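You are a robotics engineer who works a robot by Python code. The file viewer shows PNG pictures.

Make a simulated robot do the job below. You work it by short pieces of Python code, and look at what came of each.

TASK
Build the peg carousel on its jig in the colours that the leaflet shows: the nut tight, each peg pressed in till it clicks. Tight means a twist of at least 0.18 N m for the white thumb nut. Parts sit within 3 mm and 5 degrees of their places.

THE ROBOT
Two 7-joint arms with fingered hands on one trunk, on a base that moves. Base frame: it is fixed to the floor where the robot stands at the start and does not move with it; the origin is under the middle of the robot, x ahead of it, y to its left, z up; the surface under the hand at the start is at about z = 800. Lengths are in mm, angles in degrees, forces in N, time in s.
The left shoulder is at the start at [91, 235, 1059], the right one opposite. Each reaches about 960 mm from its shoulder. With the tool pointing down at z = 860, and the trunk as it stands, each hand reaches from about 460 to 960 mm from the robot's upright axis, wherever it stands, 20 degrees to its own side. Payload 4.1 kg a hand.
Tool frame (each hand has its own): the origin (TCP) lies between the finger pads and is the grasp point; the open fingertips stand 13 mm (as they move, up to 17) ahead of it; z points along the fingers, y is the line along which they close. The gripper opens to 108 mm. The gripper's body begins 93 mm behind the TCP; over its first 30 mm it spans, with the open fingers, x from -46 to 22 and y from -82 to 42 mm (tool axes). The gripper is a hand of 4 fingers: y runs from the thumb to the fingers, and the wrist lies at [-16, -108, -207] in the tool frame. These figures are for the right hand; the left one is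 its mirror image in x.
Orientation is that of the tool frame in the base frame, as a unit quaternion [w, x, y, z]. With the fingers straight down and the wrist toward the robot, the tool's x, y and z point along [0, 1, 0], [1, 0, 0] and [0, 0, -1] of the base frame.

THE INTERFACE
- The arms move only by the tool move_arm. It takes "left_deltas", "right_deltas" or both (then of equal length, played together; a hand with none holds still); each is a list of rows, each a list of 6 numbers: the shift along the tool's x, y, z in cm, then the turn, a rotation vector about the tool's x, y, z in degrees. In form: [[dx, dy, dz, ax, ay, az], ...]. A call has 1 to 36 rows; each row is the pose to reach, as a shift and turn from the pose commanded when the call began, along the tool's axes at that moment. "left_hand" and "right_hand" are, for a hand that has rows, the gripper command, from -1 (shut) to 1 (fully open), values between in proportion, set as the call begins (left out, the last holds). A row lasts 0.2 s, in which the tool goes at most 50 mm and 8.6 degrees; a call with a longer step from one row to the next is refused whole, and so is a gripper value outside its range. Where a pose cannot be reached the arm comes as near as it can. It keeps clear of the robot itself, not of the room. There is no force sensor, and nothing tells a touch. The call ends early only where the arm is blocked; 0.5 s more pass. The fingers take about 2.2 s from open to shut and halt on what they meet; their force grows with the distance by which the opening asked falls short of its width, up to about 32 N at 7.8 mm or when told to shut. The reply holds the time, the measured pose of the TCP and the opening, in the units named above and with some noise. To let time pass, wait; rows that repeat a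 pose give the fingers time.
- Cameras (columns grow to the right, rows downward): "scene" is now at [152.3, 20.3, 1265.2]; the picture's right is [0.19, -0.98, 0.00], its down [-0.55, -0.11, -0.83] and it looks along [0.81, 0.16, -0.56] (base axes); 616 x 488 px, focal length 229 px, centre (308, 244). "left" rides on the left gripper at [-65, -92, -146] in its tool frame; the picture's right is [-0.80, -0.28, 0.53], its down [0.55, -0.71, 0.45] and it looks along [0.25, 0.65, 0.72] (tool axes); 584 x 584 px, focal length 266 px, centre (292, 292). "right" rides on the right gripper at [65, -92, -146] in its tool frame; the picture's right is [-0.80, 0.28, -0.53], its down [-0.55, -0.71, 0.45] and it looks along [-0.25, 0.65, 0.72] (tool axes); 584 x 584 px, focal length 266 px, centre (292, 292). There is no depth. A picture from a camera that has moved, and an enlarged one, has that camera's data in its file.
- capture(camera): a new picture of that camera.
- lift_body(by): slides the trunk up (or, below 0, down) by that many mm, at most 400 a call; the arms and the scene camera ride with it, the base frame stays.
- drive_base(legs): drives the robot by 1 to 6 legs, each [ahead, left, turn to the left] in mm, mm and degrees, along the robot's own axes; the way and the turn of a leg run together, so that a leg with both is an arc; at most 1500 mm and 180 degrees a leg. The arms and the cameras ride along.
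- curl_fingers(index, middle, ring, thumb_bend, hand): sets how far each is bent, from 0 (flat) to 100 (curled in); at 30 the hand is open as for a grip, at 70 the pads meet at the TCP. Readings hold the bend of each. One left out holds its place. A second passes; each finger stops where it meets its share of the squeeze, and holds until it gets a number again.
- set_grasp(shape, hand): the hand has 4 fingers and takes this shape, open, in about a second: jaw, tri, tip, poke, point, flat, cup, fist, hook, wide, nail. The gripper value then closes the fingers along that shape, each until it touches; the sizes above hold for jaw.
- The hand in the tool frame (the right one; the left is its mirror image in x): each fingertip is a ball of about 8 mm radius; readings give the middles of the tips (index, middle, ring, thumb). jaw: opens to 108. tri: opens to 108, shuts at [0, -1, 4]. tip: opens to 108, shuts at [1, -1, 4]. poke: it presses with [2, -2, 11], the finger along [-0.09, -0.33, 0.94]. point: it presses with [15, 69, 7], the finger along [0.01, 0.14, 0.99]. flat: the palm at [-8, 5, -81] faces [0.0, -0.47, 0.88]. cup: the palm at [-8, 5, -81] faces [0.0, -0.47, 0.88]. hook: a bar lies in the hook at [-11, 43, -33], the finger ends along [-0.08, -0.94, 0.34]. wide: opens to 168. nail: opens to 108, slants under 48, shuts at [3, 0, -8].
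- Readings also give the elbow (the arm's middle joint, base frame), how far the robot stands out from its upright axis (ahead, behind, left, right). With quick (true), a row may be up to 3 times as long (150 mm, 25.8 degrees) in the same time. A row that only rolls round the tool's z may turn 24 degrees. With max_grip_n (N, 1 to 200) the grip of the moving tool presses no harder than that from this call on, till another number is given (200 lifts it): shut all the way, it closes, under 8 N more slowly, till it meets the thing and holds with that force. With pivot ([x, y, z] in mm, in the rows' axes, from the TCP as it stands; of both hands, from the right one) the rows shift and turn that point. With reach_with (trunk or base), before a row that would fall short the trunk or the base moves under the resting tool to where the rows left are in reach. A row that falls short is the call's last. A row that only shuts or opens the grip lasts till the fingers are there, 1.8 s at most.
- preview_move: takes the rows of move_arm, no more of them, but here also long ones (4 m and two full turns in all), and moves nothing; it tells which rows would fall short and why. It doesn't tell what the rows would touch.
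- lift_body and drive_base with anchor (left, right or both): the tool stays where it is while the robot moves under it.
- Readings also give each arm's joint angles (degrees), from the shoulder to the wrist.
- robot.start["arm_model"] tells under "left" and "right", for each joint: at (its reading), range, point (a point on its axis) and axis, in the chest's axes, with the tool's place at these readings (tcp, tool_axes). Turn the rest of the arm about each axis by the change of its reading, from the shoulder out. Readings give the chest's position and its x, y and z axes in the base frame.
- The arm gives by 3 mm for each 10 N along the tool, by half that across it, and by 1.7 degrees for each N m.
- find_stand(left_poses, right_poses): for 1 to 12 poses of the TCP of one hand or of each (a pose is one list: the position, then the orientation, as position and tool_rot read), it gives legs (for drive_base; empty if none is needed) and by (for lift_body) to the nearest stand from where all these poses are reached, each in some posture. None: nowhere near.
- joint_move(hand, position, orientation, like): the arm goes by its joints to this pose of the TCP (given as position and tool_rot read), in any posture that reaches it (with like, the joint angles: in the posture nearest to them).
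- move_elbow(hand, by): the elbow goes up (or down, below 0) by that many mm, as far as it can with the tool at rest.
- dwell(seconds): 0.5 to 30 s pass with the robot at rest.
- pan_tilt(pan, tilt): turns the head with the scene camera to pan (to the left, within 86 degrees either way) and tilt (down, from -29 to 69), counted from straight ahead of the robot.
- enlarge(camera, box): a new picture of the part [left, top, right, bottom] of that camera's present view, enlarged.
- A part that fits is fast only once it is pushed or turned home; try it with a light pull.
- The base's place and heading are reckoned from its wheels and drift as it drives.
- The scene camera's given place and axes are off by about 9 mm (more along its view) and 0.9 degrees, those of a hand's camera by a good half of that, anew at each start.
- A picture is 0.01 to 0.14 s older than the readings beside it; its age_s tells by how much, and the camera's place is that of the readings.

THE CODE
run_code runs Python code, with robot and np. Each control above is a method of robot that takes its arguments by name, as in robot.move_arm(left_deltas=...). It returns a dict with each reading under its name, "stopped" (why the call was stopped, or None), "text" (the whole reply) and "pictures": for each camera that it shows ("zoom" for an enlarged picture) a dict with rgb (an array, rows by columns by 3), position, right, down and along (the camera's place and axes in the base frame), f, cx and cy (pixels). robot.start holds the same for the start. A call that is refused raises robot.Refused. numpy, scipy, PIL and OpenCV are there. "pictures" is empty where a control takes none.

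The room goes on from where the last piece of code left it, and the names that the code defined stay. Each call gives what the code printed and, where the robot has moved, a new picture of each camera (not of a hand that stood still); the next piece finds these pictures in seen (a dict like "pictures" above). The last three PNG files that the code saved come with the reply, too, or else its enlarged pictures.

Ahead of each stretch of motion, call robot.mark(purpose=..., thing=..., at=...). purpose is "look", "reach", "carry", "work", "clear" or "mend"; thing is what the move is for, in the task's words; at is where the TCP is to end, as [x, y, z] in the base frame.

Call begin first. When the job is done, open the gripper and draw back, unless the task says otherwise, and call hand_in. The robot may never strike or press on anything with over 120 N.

Request:
begin()

```text
The code runs in /workdir/runs/start0.
clock: 0.0
left_position: [566.7, 383.8, 1183.3]
left_tool_rot: [-0.001, 0.707, 0.707, 0.0]
left_gripper_width: 107.8
left_shape: jaw
left_bend: [30.0, 30.0, 30.0, 30.0]
left_fingertips: [[-8.7, 61.2, 3.6], [9.3, 62.3, 4.5], [27.8, 61.8, -0.2], [6.8, -61.0, 1.5]]
left_joint angles: [74.4, 76.8, -17.8, 110.0, 85.1, -110.4, 45.6]
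left_elbow: [290.9, 554.5, 1129.1]
right_position: [511.5, -119.3, 1125.6]
right_tool_rot: [0.001, 0.707, 0.707, -0.001]
right_gripper_width: 107.9
right_shape: jaw
right_bend: [30.0, 30.0, 30.0, 30.0]
right_fingertips: [[9.1, 61.4, 4.6], [-10.8, 62.3, 3.9], [-28.2, 61.8, -0.3], [-6.4, -61.3, 1.9]]
right_joint angles: [98.9, 59.5, -44.9, 108.2, -96.5, 107.3, -112.7]
right_elbow: [383.3, -443.6, 1205.5]
trunk travel left (down, up): [-550.0, 390.0]
robot x, y, heading: [4.3, 4.0, 0.0]
stands out: [649.0, 289.0, 636.0, 518.0]
chest position: [3.6, 1.6, 1043.6]
chest axes: [[1.0, 0.0, -0.0038], [0.0, 1.0, -0.0008], [0.0038, 0.0008, 1.0]]
head pan, tilt: [11.2, 33.9]
at 0 s; pictures: scene, right, left
```

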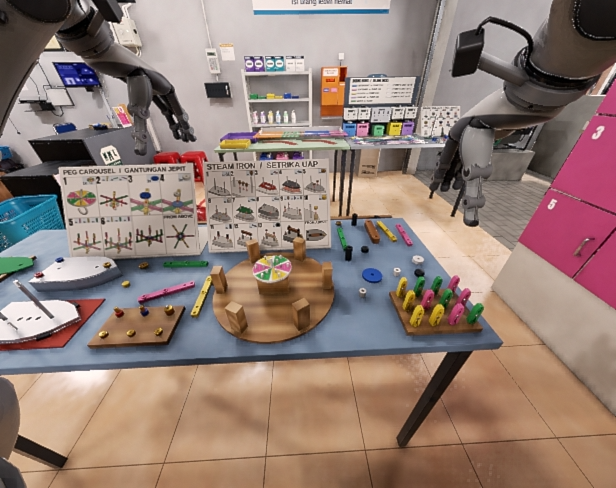

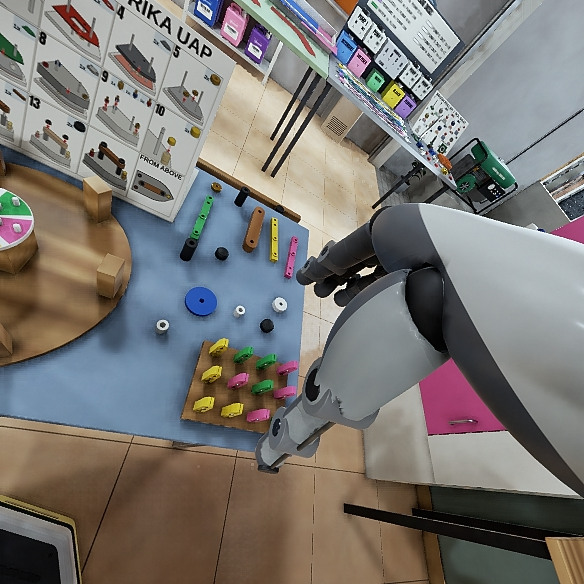

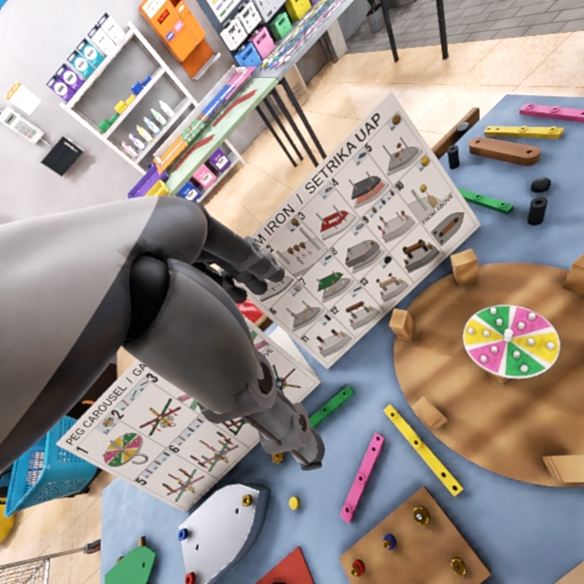

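```python
from PIL import Image
import cv2
def save(p,name): Image.fromarray(p['rgb']).save(name)
z=robot.enlarge(camera='scene',box=[55,158,205,262]); save(z['pictures']['zoom'],'a.png')
print(z['text'])
z=robot.enlarge(camera='scene',box=[55,160,130,215]); save(z['pictures']['zoom'],'b.png')
z=robot.enlarge(camera='scene',box=[125,160,200,215]); save(z['pictures']['zoom'],'c.png')
print(robot.start.keys())
print(robot.start['arm_model'])
```

```text
4.11 times; it has an f, cx and cy of its own
dict_keys(['stopped', 'text', 'clock', 'left_position', 'left_tool_rot', 'left_gripper_width', 'left_shape', 'left_bend', 'left_fingertips', 'left_joint angles', 'left_elbow', 'right_position', 'right_tool_rot', 'right_gripper_width', 'right_shape', 'right_bend', 'right_fingertips', 'right_joint angles', 'right_elbow', 'trunk travel left (down, up)', 'robot x, y, heading', 'stands out', 'chest position', 'chest axes', 'head pan, tilt', 'pictures', 'arm_model'])
{'left': {'at': [74.36, 76.78, -17.78, 110.05, 85.06, -110.38, 45.6], 'range': [[-66.0, 170.0], [-23.0, 147.0], [-147.0, 147.0], [2.0, 144.0], [-164.0, 164.0], [-115.0, 115.0], [-172.0, 172.0]], 'point': [[66.0, 164.8, 0.7], [86.9, 233.7, 16.0], [142.8, 332.9, 30.6], [289.3, 552.0, 88.8], [342.0, 502.5, 172.0], [448.5, 397.6, 351.7], [481.9, 397.6, 308.0]], 'axis': [[0.0011, -0.9551, -0.2963], [0.266, -0.2853, 0.9208], [-0.4869, -0.8642, -0.1271], [0.711, -0.3076, -0.6324], [-0.3098, 0.6704, -0.6743], [-0.5677, -0.6993, -0.4344], [-0.6071, -0.0007, 0.7946]], 'slides': [False, False, False, False, False, False, False], 'tcp': [558.1, 381.6, 145.5], 'tool_axes': [[0.0, 1.0, 0.0009], [1.0, 0.0, 0.0067], [0.0067, 0.0009, -1.0]]}, 'right': {'at': [98.92, 59.48, -44.92, 108.22, -96.51, 107.3, -112.65], 'range': [[-66.0, 170.0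], [-23.0, 147.0], [-147.0, 147.0], [2.0, 144.0], [-164.0, 164.0], [-115.0, 115.0], [-172.0, 172.0]], 'point': [[66.0, -166.5, 0.4], [87.4, -232.7, 24.4], [171.2, -302.7, 60.1], [378.0, -443.0, 161.9], [415.1, -361.0, 225.6], [392.3, -138.2, 292.3], [425.7, -138.1, 248.6]], 'axis': [[-0.0011, -0.9556, 0.2947], [0.1587, -0.2912, -0.9434], [0.7296, -0.6092, 0.3108], [-0.5832, -0.3167, 0.7481], [0.1113, 0.8811, 0.4598], [-0.7333, 0.385, -0.5603], [0.6073, 0.0004, -0.7945]], 'slides': [False, False, False, False, False, False, False], 'tcp': [501.9, -121.9, 86.1], 'tool_axes': [[-0.0004, 1.0, 0.0002], [1.0, 0.0004, 0.0069], [0.0069, 0.0003, -1.0]]}}
at 0 s; pictures: a.png, b.png, c.png
```

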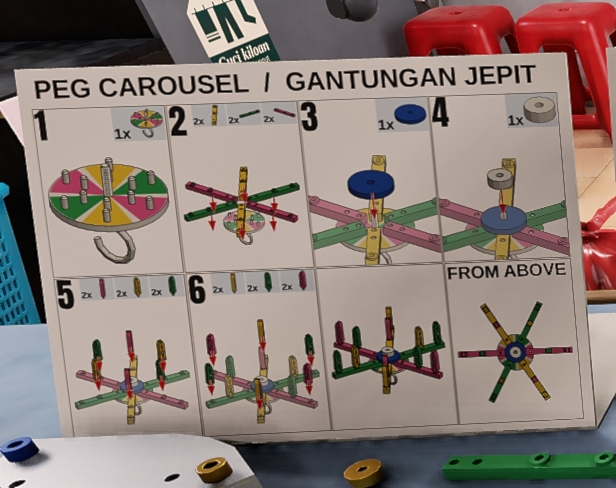

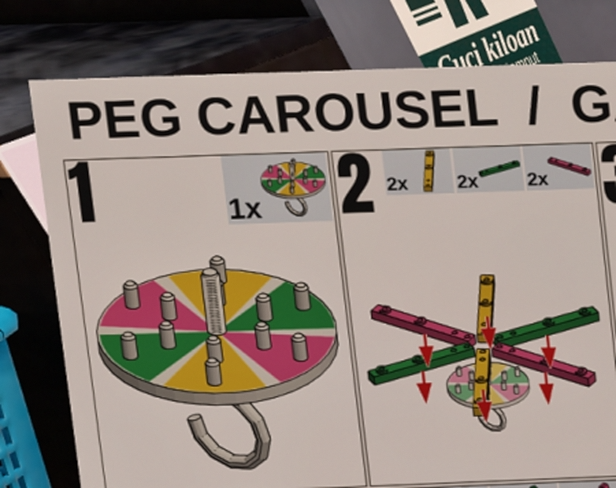

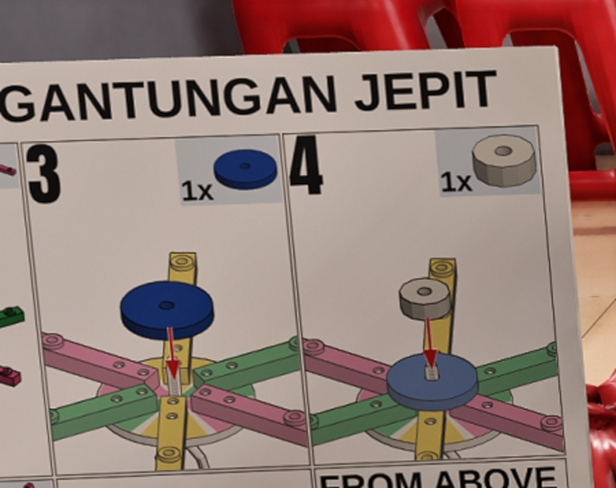

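```python
def zoom(cam,box,name,up=1):
    z=robot.enlarge(camera=cam,box=box); p=z['pictures']['zoom']
    im=Image.fromarray(p['rgb'])
    if up!=1: im=im.resize((int(im.width*up),int(im.height*up)),Image.LANCZOS)
    im.save(name); return p
zoom('scene',[64,214,138,262],'a.png',2)
zoom('scene',[128,210,202,258],'b.png',2)
zoom('scene',[160,212,202,254],'c.png',2)
```

```text
at 0 s; pictures: a.png, b.png, c.png
```

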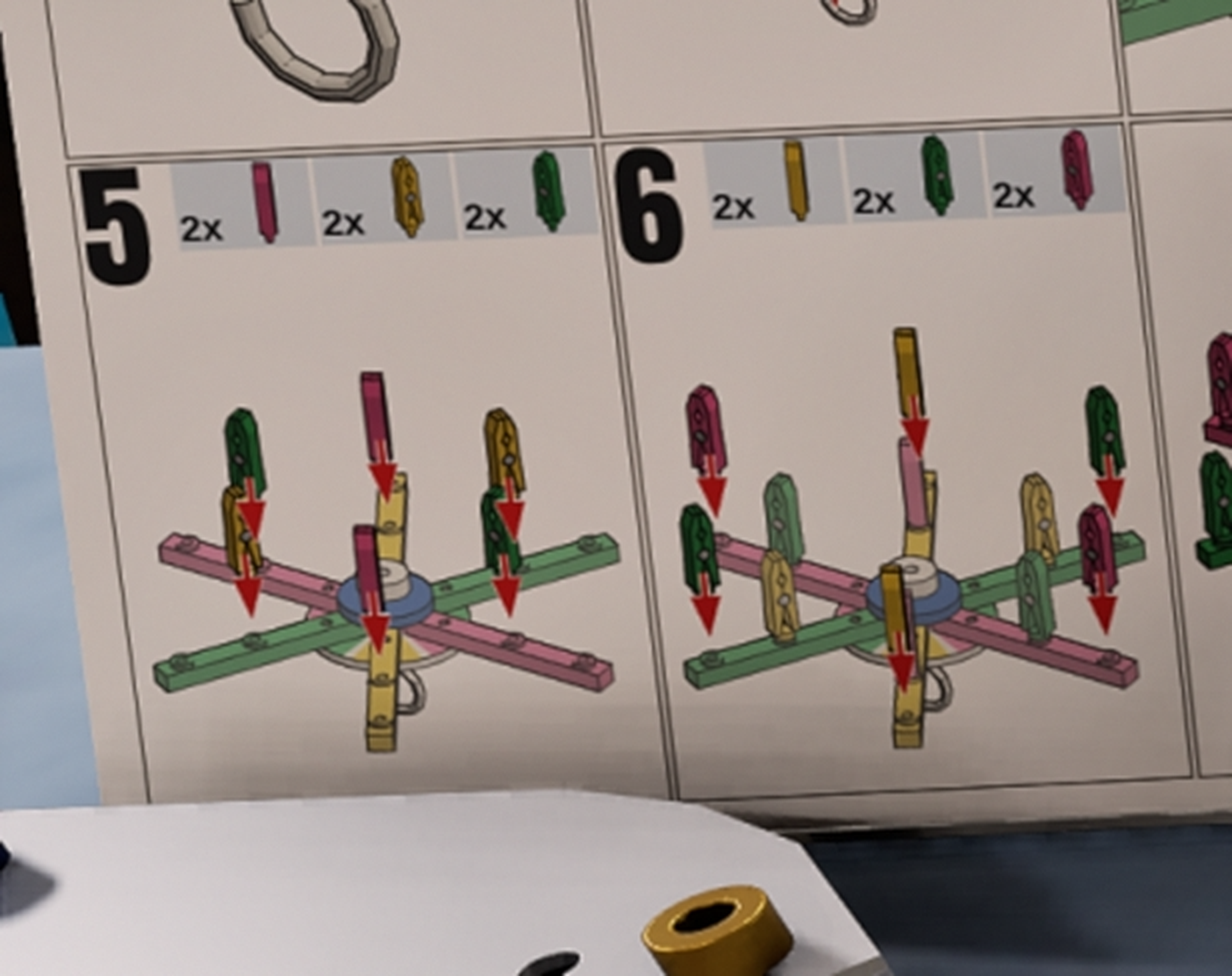

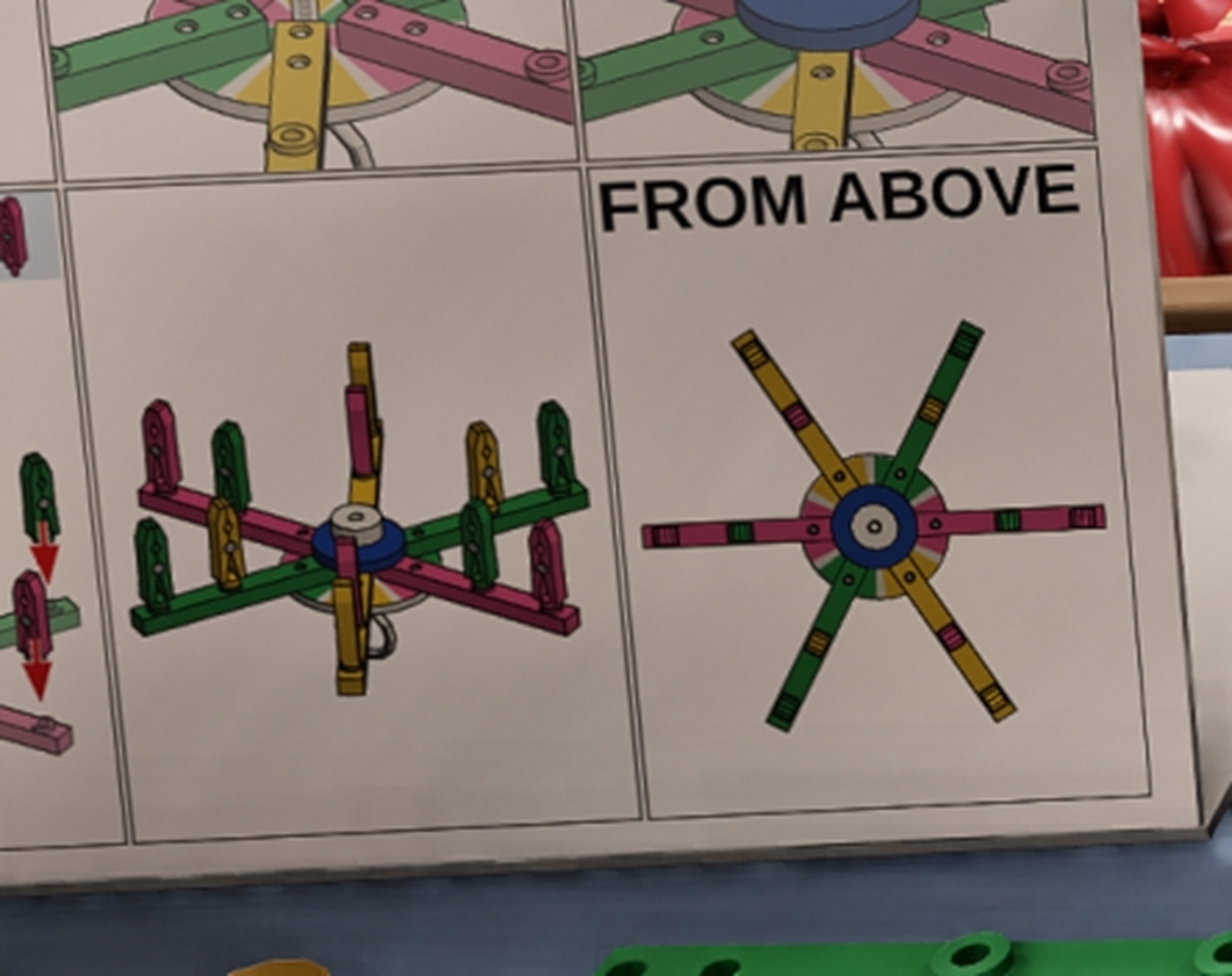

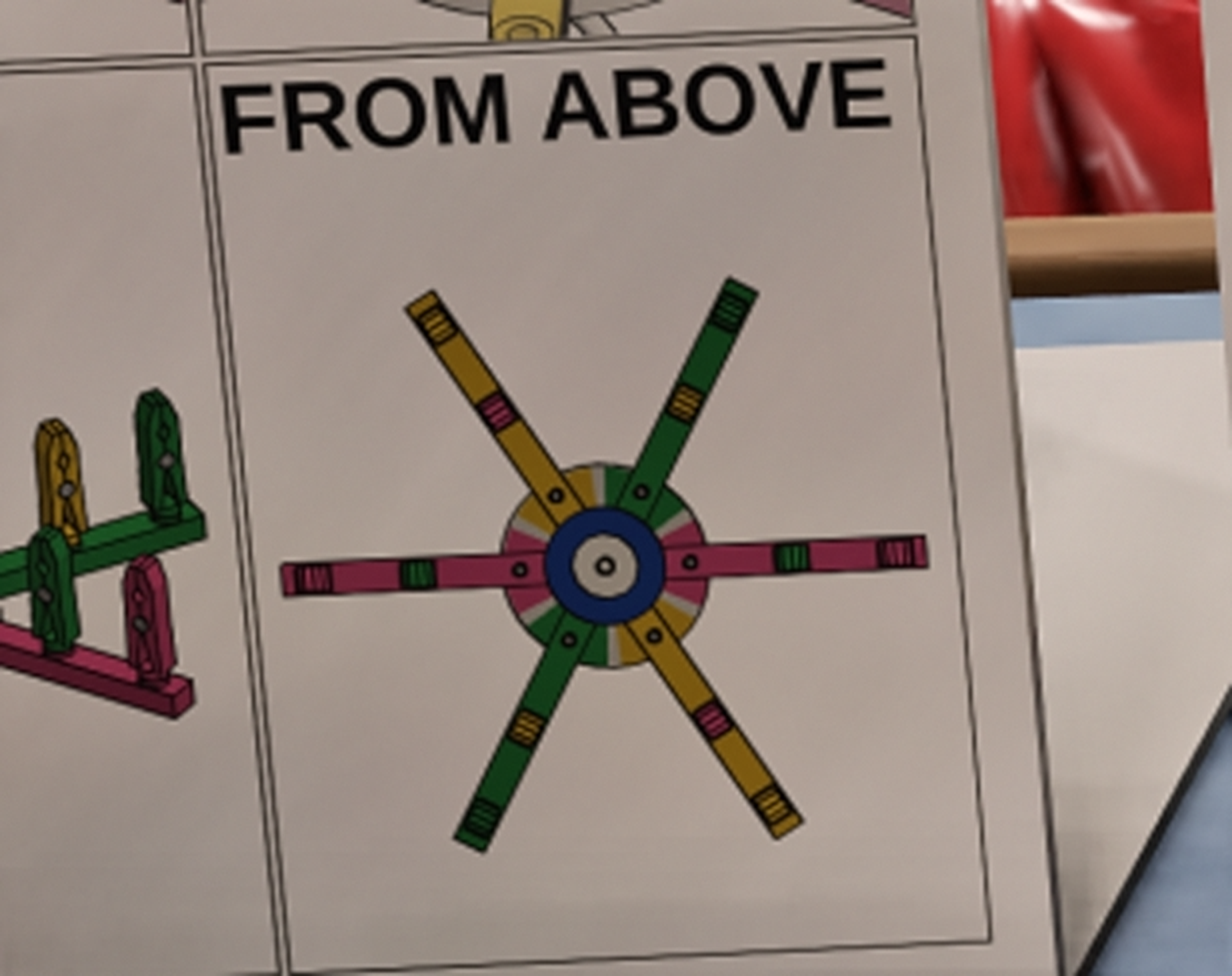

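```python
zoom('scene',[205,230,345,345],'a.png',2)
zoom('scene',[325,205,500,345],'b.png',2)
zoom('scene',[90,240,230,350],'c.png',2)
```

```text
at 0 s; pictures: a.png, b.png, c.png
```

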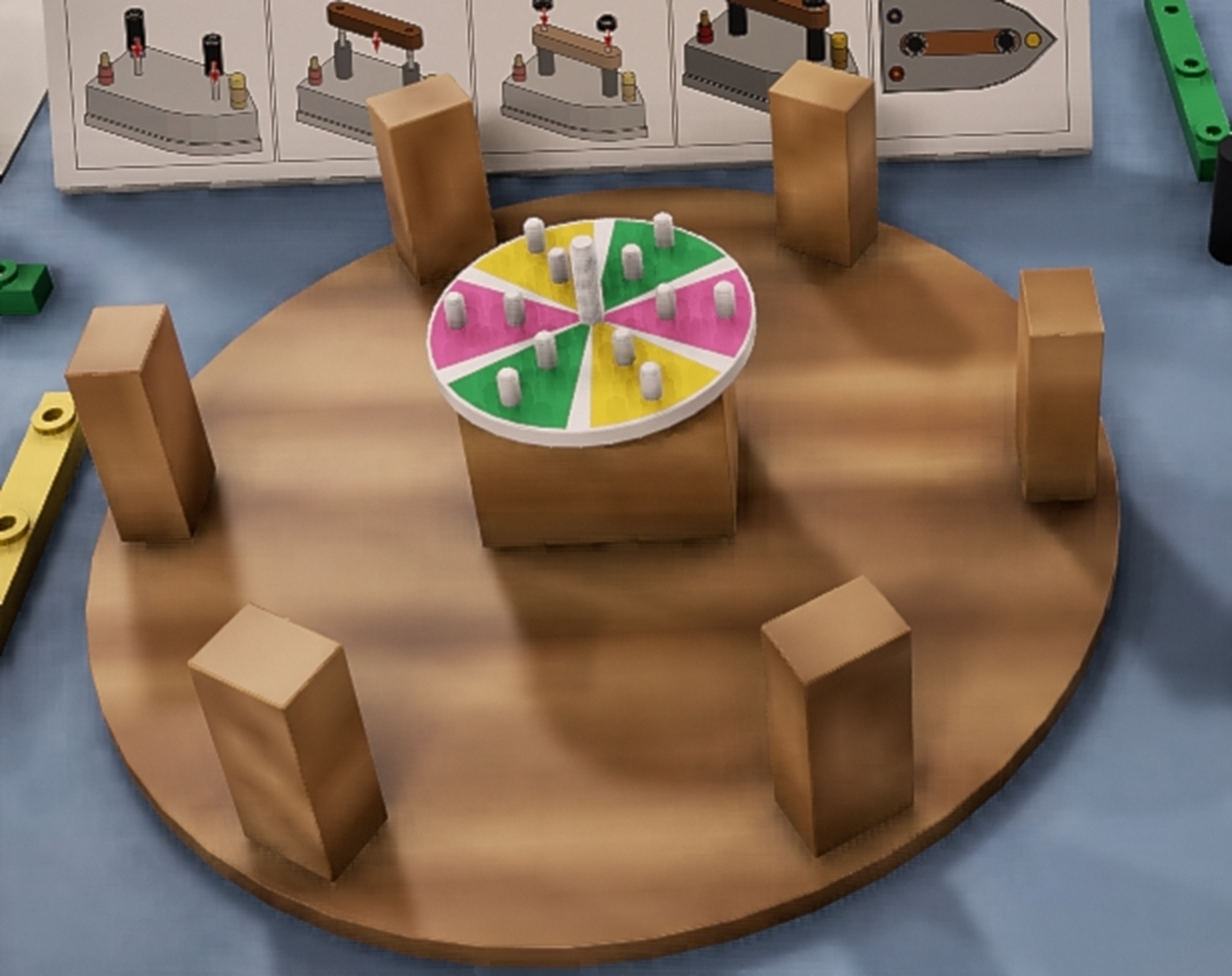

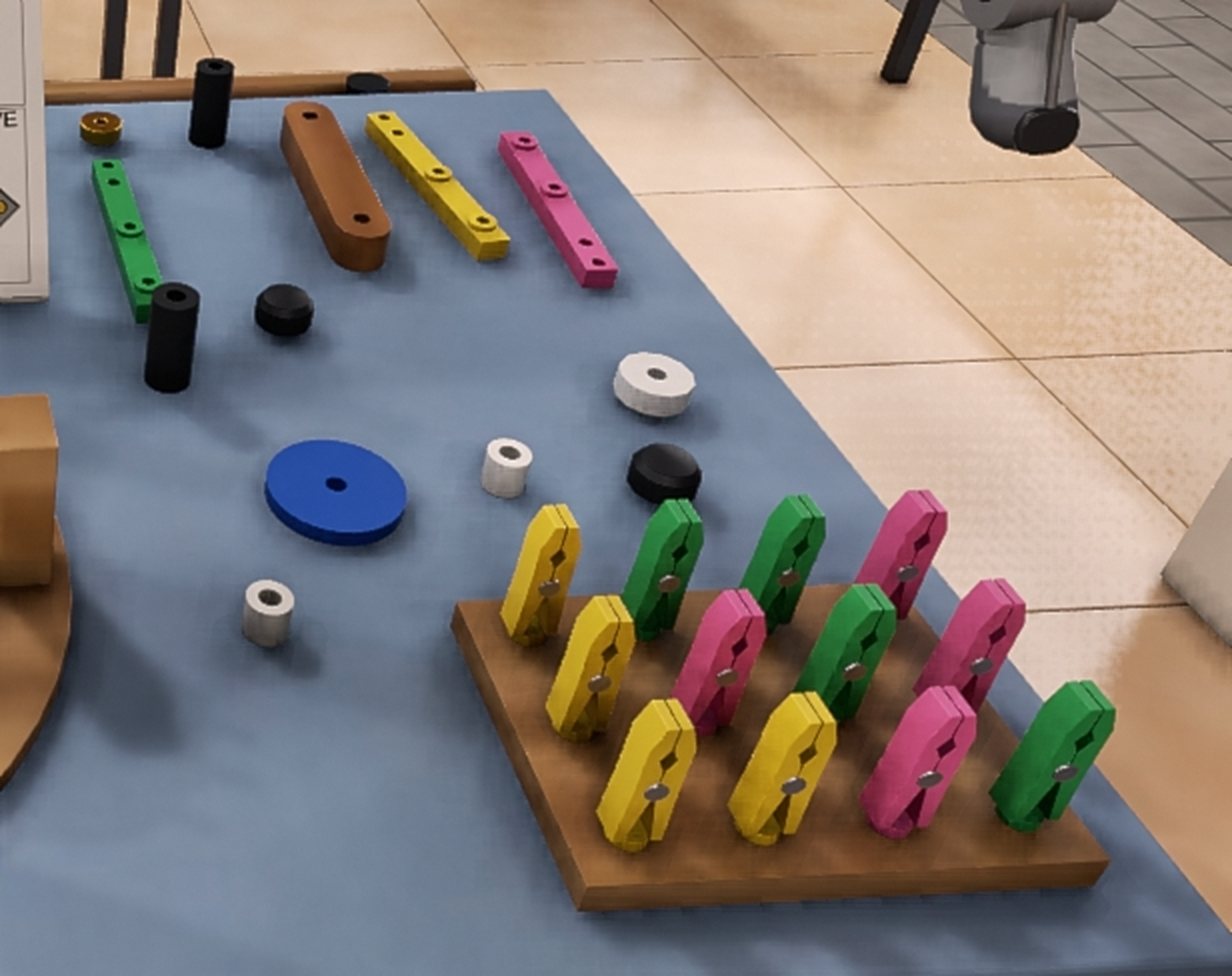

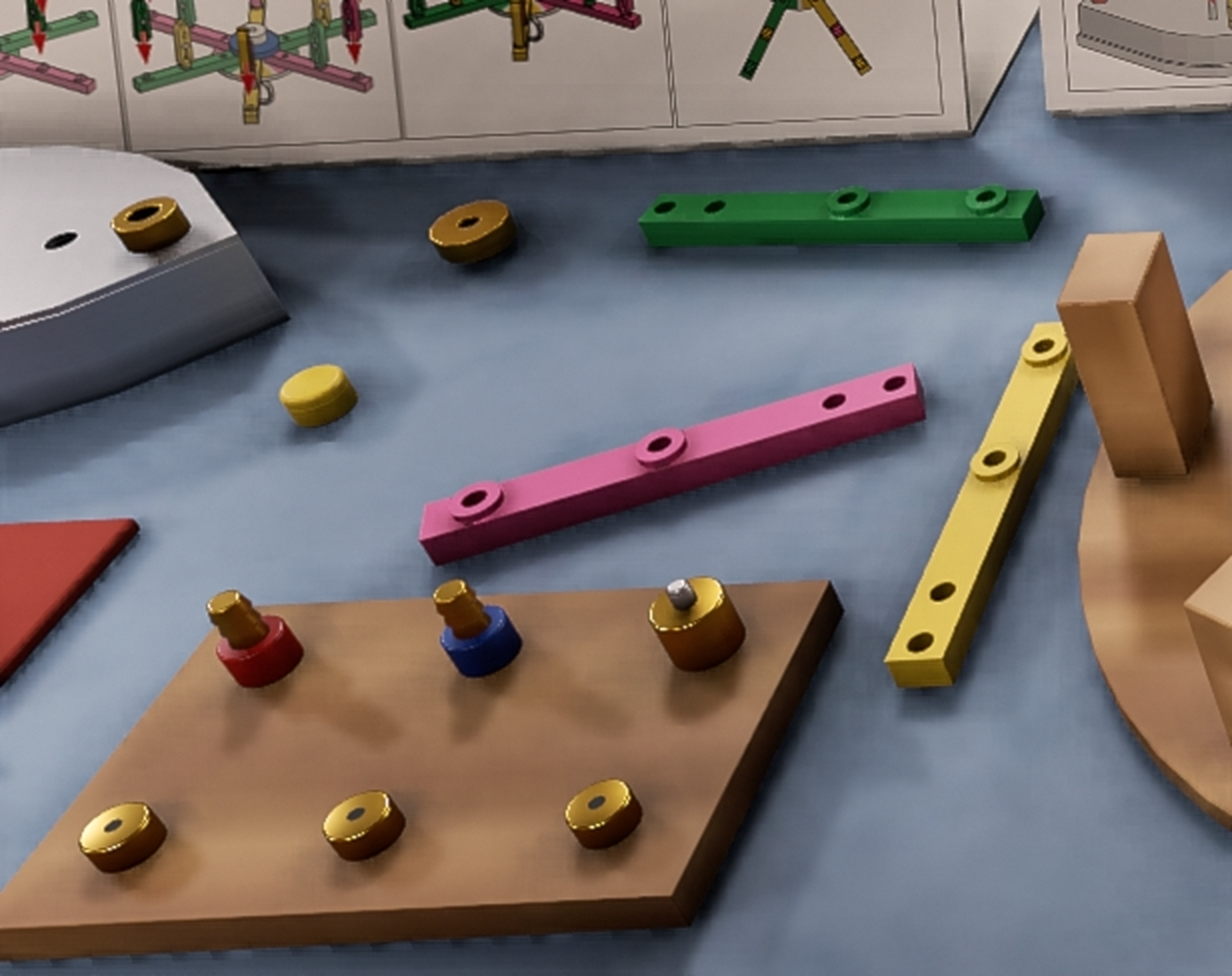

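```python
zoom('right',[170,320,310,440],'a.png',2)
zoom('right',[140,170,320,350],'b.png',2)
zoom('left',[450,285,570,405],'c.png',2)
```

```text
at 0 s; pictures: a.png, b.png, c.png
```

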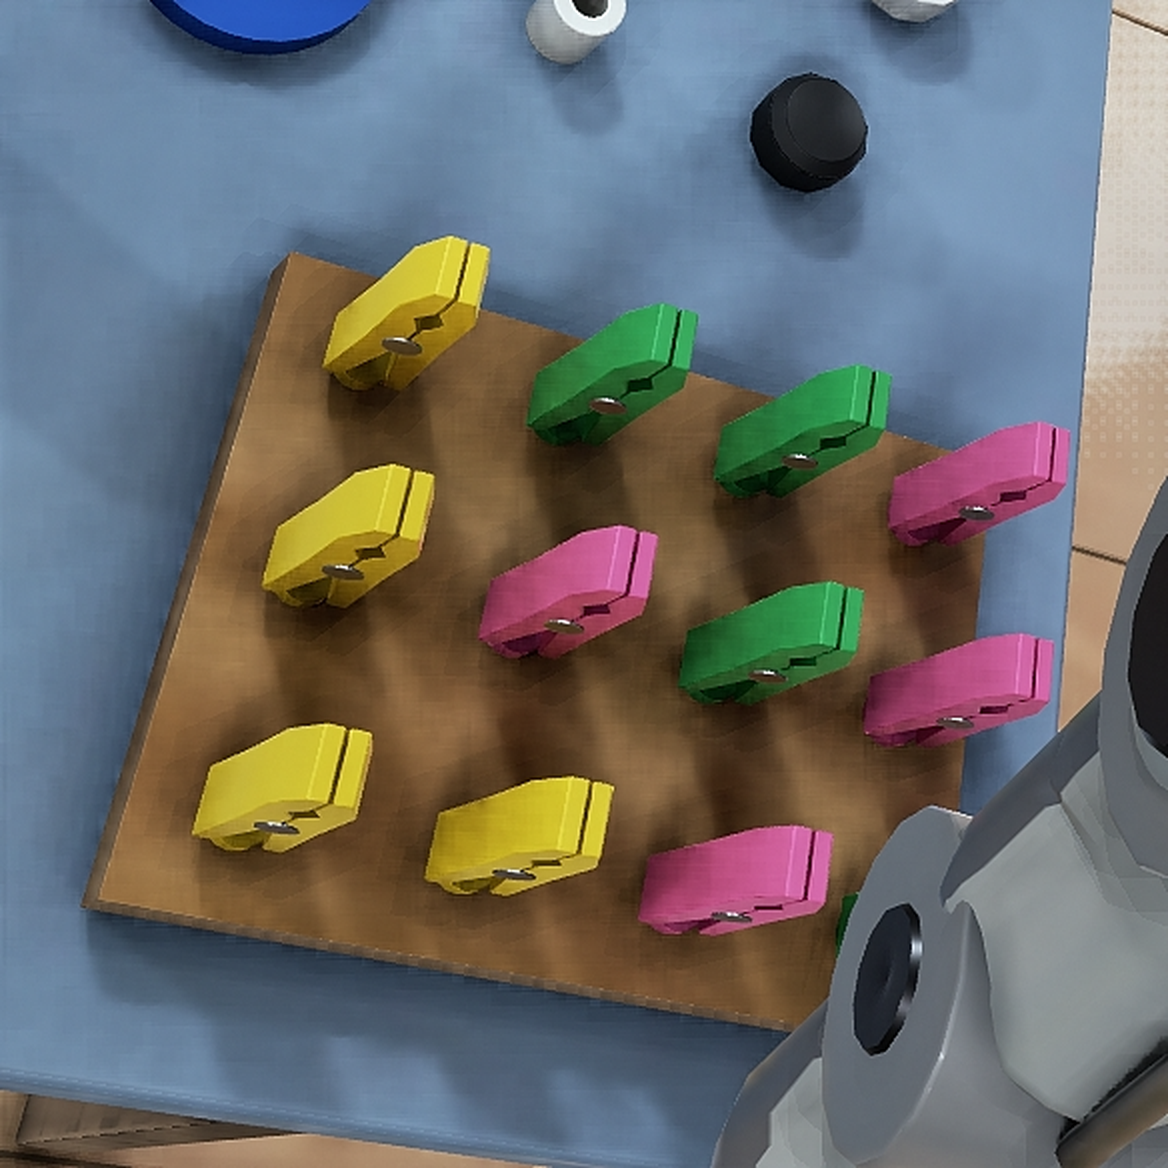

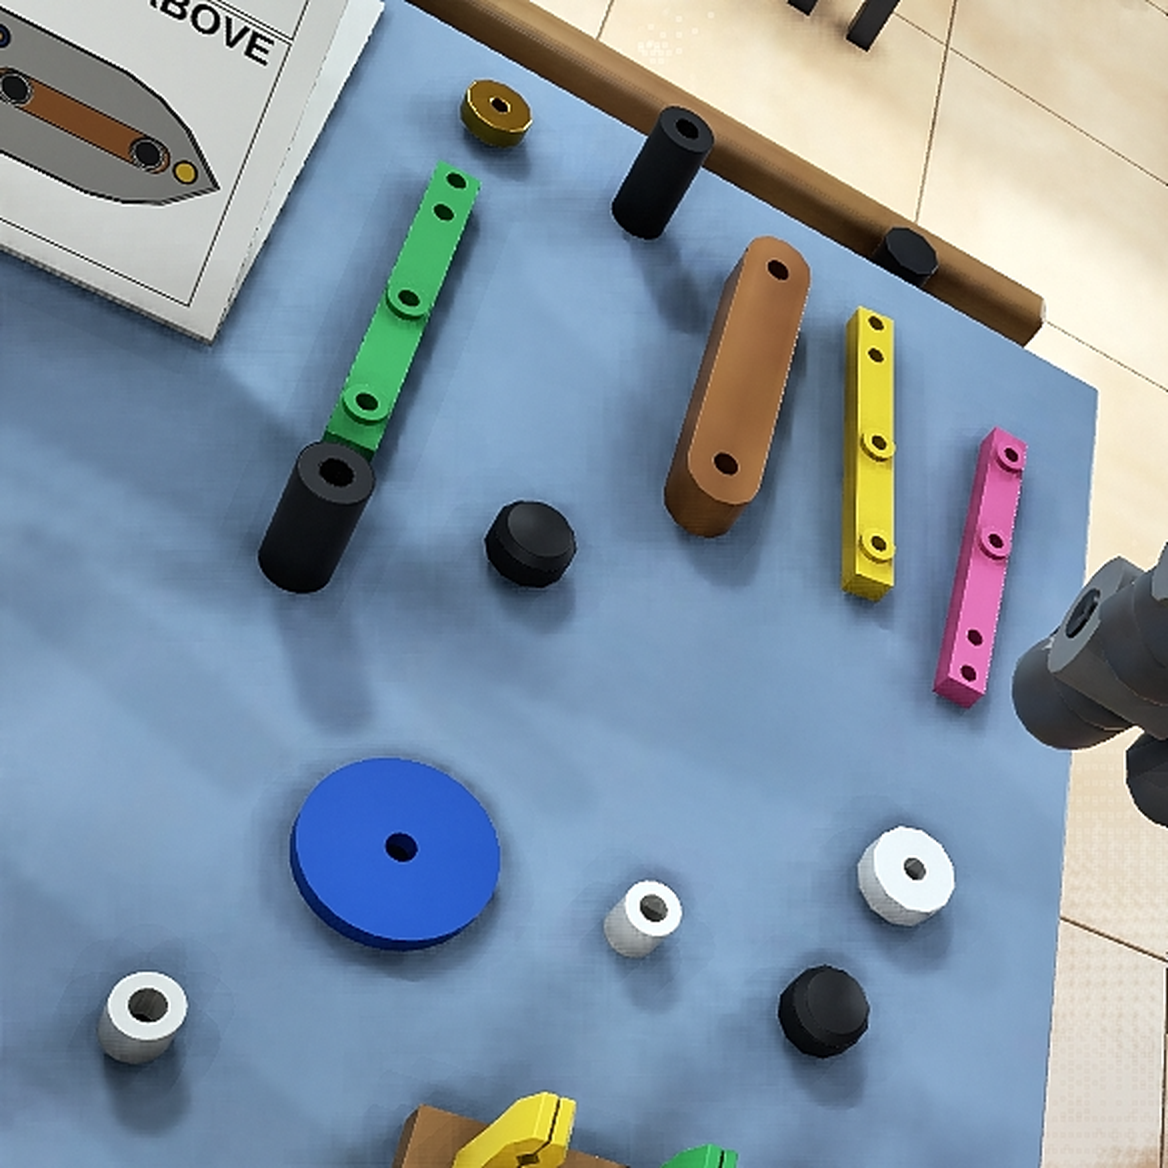

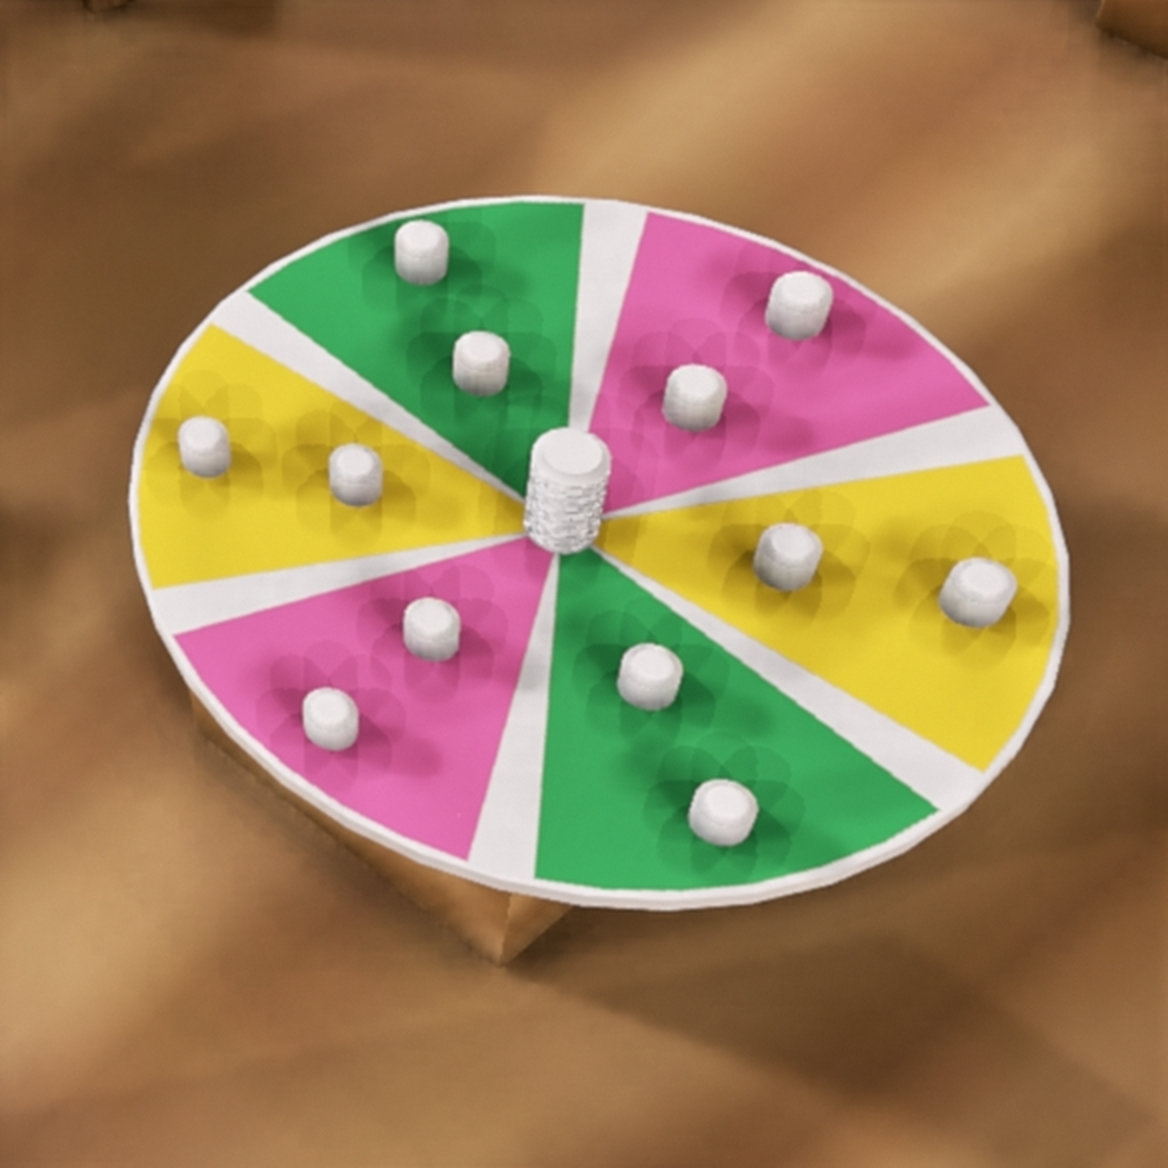

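```python
from scipy.spatial.transform import Rotation as Rot
from scipy.optimize import least_squares
np.set_printoptions(precision=2,suppress=True,linewidth=160)
S0=robot.start
for c,p in S0['pictures'].items():
    print(c,{k:(v if k!='rgb' else v.shape) for k,v in p.items()})
pz=zoom('left',[450,285,570,405],'c.png',2)
print({k:(v if k!='rgb' else v.shape) for k,v in pz.items()})
print({k:v for k,v in S0.items() if k not in('pictures','arm_model','text')})
import os; print(os.listdir('.'))
```

```text
scene {'position': array([ 152.3,   20.3, 1265.2]), 'right': array([ 0.19, -0.98,  0.  ]), 'down': array([-0.55, -0.11, -0.83]), 'along': array([ 0.81,  0.16, -0.56]), 'f': 229.4, 'cx': 308.0, 'cy': 244.0, 'age_s': 0.03, 'rgb': (488, 616, 3)}
right {'position': array([ 418.8,  -53.7, 1272.1]), 'right': array([ 0.28, -0.8 ,  0.53]), 'down': array([-0.71, -0.55, -0.45]), 'along': array([ 0.65, -0.25, -0.72]), 'f': 266.5, 'cx': 292.0, 'cy': 292.0, 'age_s': 0.03, 'rgb': (584, 584, 3)}
left {'position': array([ 475.1,  318.8, 1329.2]), 'right': array([-0.28, -0.8 , -0.53]), 'down': array([-0.71,  0.55, -0.45]), 'along': array([ 0.65,  0.25, -0.72]), 'f': 266.5, 'cx': 292.0, 'cy': 292.0, 'age_s': 0.037, 'rgb': (584, 584, 3)}
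{'position': array([ 475.1,  318.8, 1329.2]), 'right': array([-0.28, -0.8 , -0.53]), 'down': array([-0.71,  0.55, -0.45]), 'along': array([ 0.65,  0.25, -0.72]), 'f': 1296.8, 'cx': -768.9, 'cy': 34.1, 'age_s': 0.037, 'rgb': (584, 584, 3)}
{'stopped': None, 'clock': 0.0, 'left_position': [566.7, 383.8, 1183.3], 'left_tool_rot': [-0.001, 0.707, 0.707, 0.0], 'left_gripper_width': 107.8, 'left_shape': 'jaw', 'left_bend': [30.0, 30.0, 30.0, 30.0], 'left_fingertips': [[-8.7, 61.2, 3.6], [9.3, 62.3, 4.5], [27.8, 61.8, -0.2], [6.8, -61.0, 1.5]], 'left_joint angles': [74.4, 76.8, -17.8, 110.0, 85.1, -110.4, 45.6], 'left_elbow': [290.9, 554.5, 1129.1], 'right_position': [511.5, -119.3, 1125.6], 'right_tool_rot': [0.001, 0.707, 0.707, -0.001], 'right_gripper_width': 107.9, 'right_shape': 'jaw', 'right_bend': [30.0, 30.0, 30.0, 30.0], 'right_fingertips': [[9.1, 61.4, 4.6], [-10.8, 62.3, 3.9], [-28.2, 61.8, -0.3], [-6.4, -61.3, 1.9]], 'right_joint angles': [98.9, 59.5, -44.9, 108.2, -96.5, 107.3, -112.7], 'right_elbow': [383.3, -443.6, 1205.5], 'trunk travel left (down, up)': [-550.0, 390.0], 'robot x, y, heading': [4.3, 4.0, 0.0], 'stands out': [649.0, 289.0, 636.0, 518.0], 'chest position': [3.6, 1.6, 1043.6], 'chest axes': [[1.0, 0.0, -0.0038], [0.0, 1.0, -0.0008], [0.0038, 0.0008, 1.0]], 'head pan, tilt': [11.2, 33.9]}
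['now.json', '.link', '.new', 'a.png', '.mark', 'c.png', '.shown', 'printed.txt', 'pics', 'b.png']
at 0 s; pictures: c.png
```

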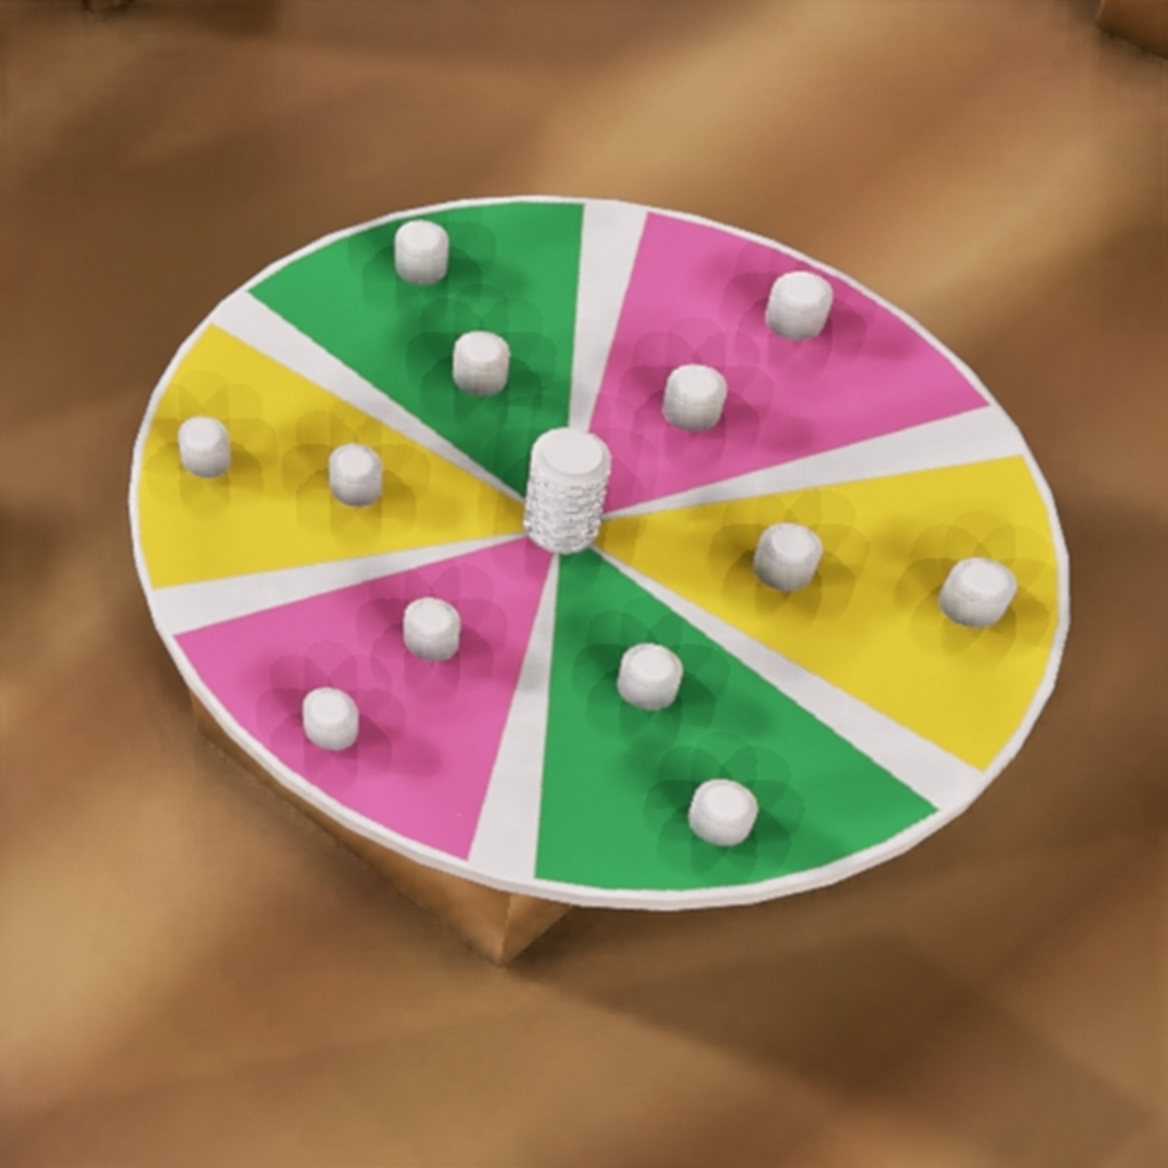

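```python
VIEWS={}; OBS=[]   # OBS: (view id, point name, U, V) in shown pixels
STATE=dict(S0)
def reg(vid,cam,p,up):
    R=np.array([p['right'],p['down'],p['along']]).T
    u,s,vt=np.linalg.svd(R); R=u@vt
    VIEWS[vid]=dict(cam=cam,pos=np.array(p['position'],float),R=R,f=p['f']*up,cx=p['cx']*up,cy=p['cy']*up,rgb=p['rgb'],up=up,
        st={k:v for k,v in STATE.items() if k not in('pictures','arm_model','text')})
def Z(vid,cam,box,up=2,show=True):
    p=robot.enlarge(camera=cam,box=[int(round(b)) for b in box])['pictures']['zoom']
    reg(vid,cam,p,up)
    if show:
        im=Image.fromarray(p['rgb']); im=im.resize((int(im.width*up),int(im.height*up)),Image.LANCZOS); im.save(vid+'.png')
    return VIEWS[vid]
Z('s_jig','scene',[205,230,345,345],show=False)
Z('s_r','scene',[325,205,500,345],show=False)
Z('s_l','scene',[90,240,230,350],show=False)
Z('r_peg','right',[170,320,310,440],show=False)
Z('r_r','right',[140,170,320,350],show=False)
Z('l_hub','left',[450,285,570,405],show=False)
Z('l_l','left',[300,370,480,550])
Z('l_r','left',[434,80,584,230])
Z('r_jig','right',[0,160,140,300])
print(S0['pictures']['left']['right'].tolist())
```

```text
[-0.2834, -0.7985, -0.5311]
at 0 s; pictures: l_l.png, l_r.png, r_jig.png
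```

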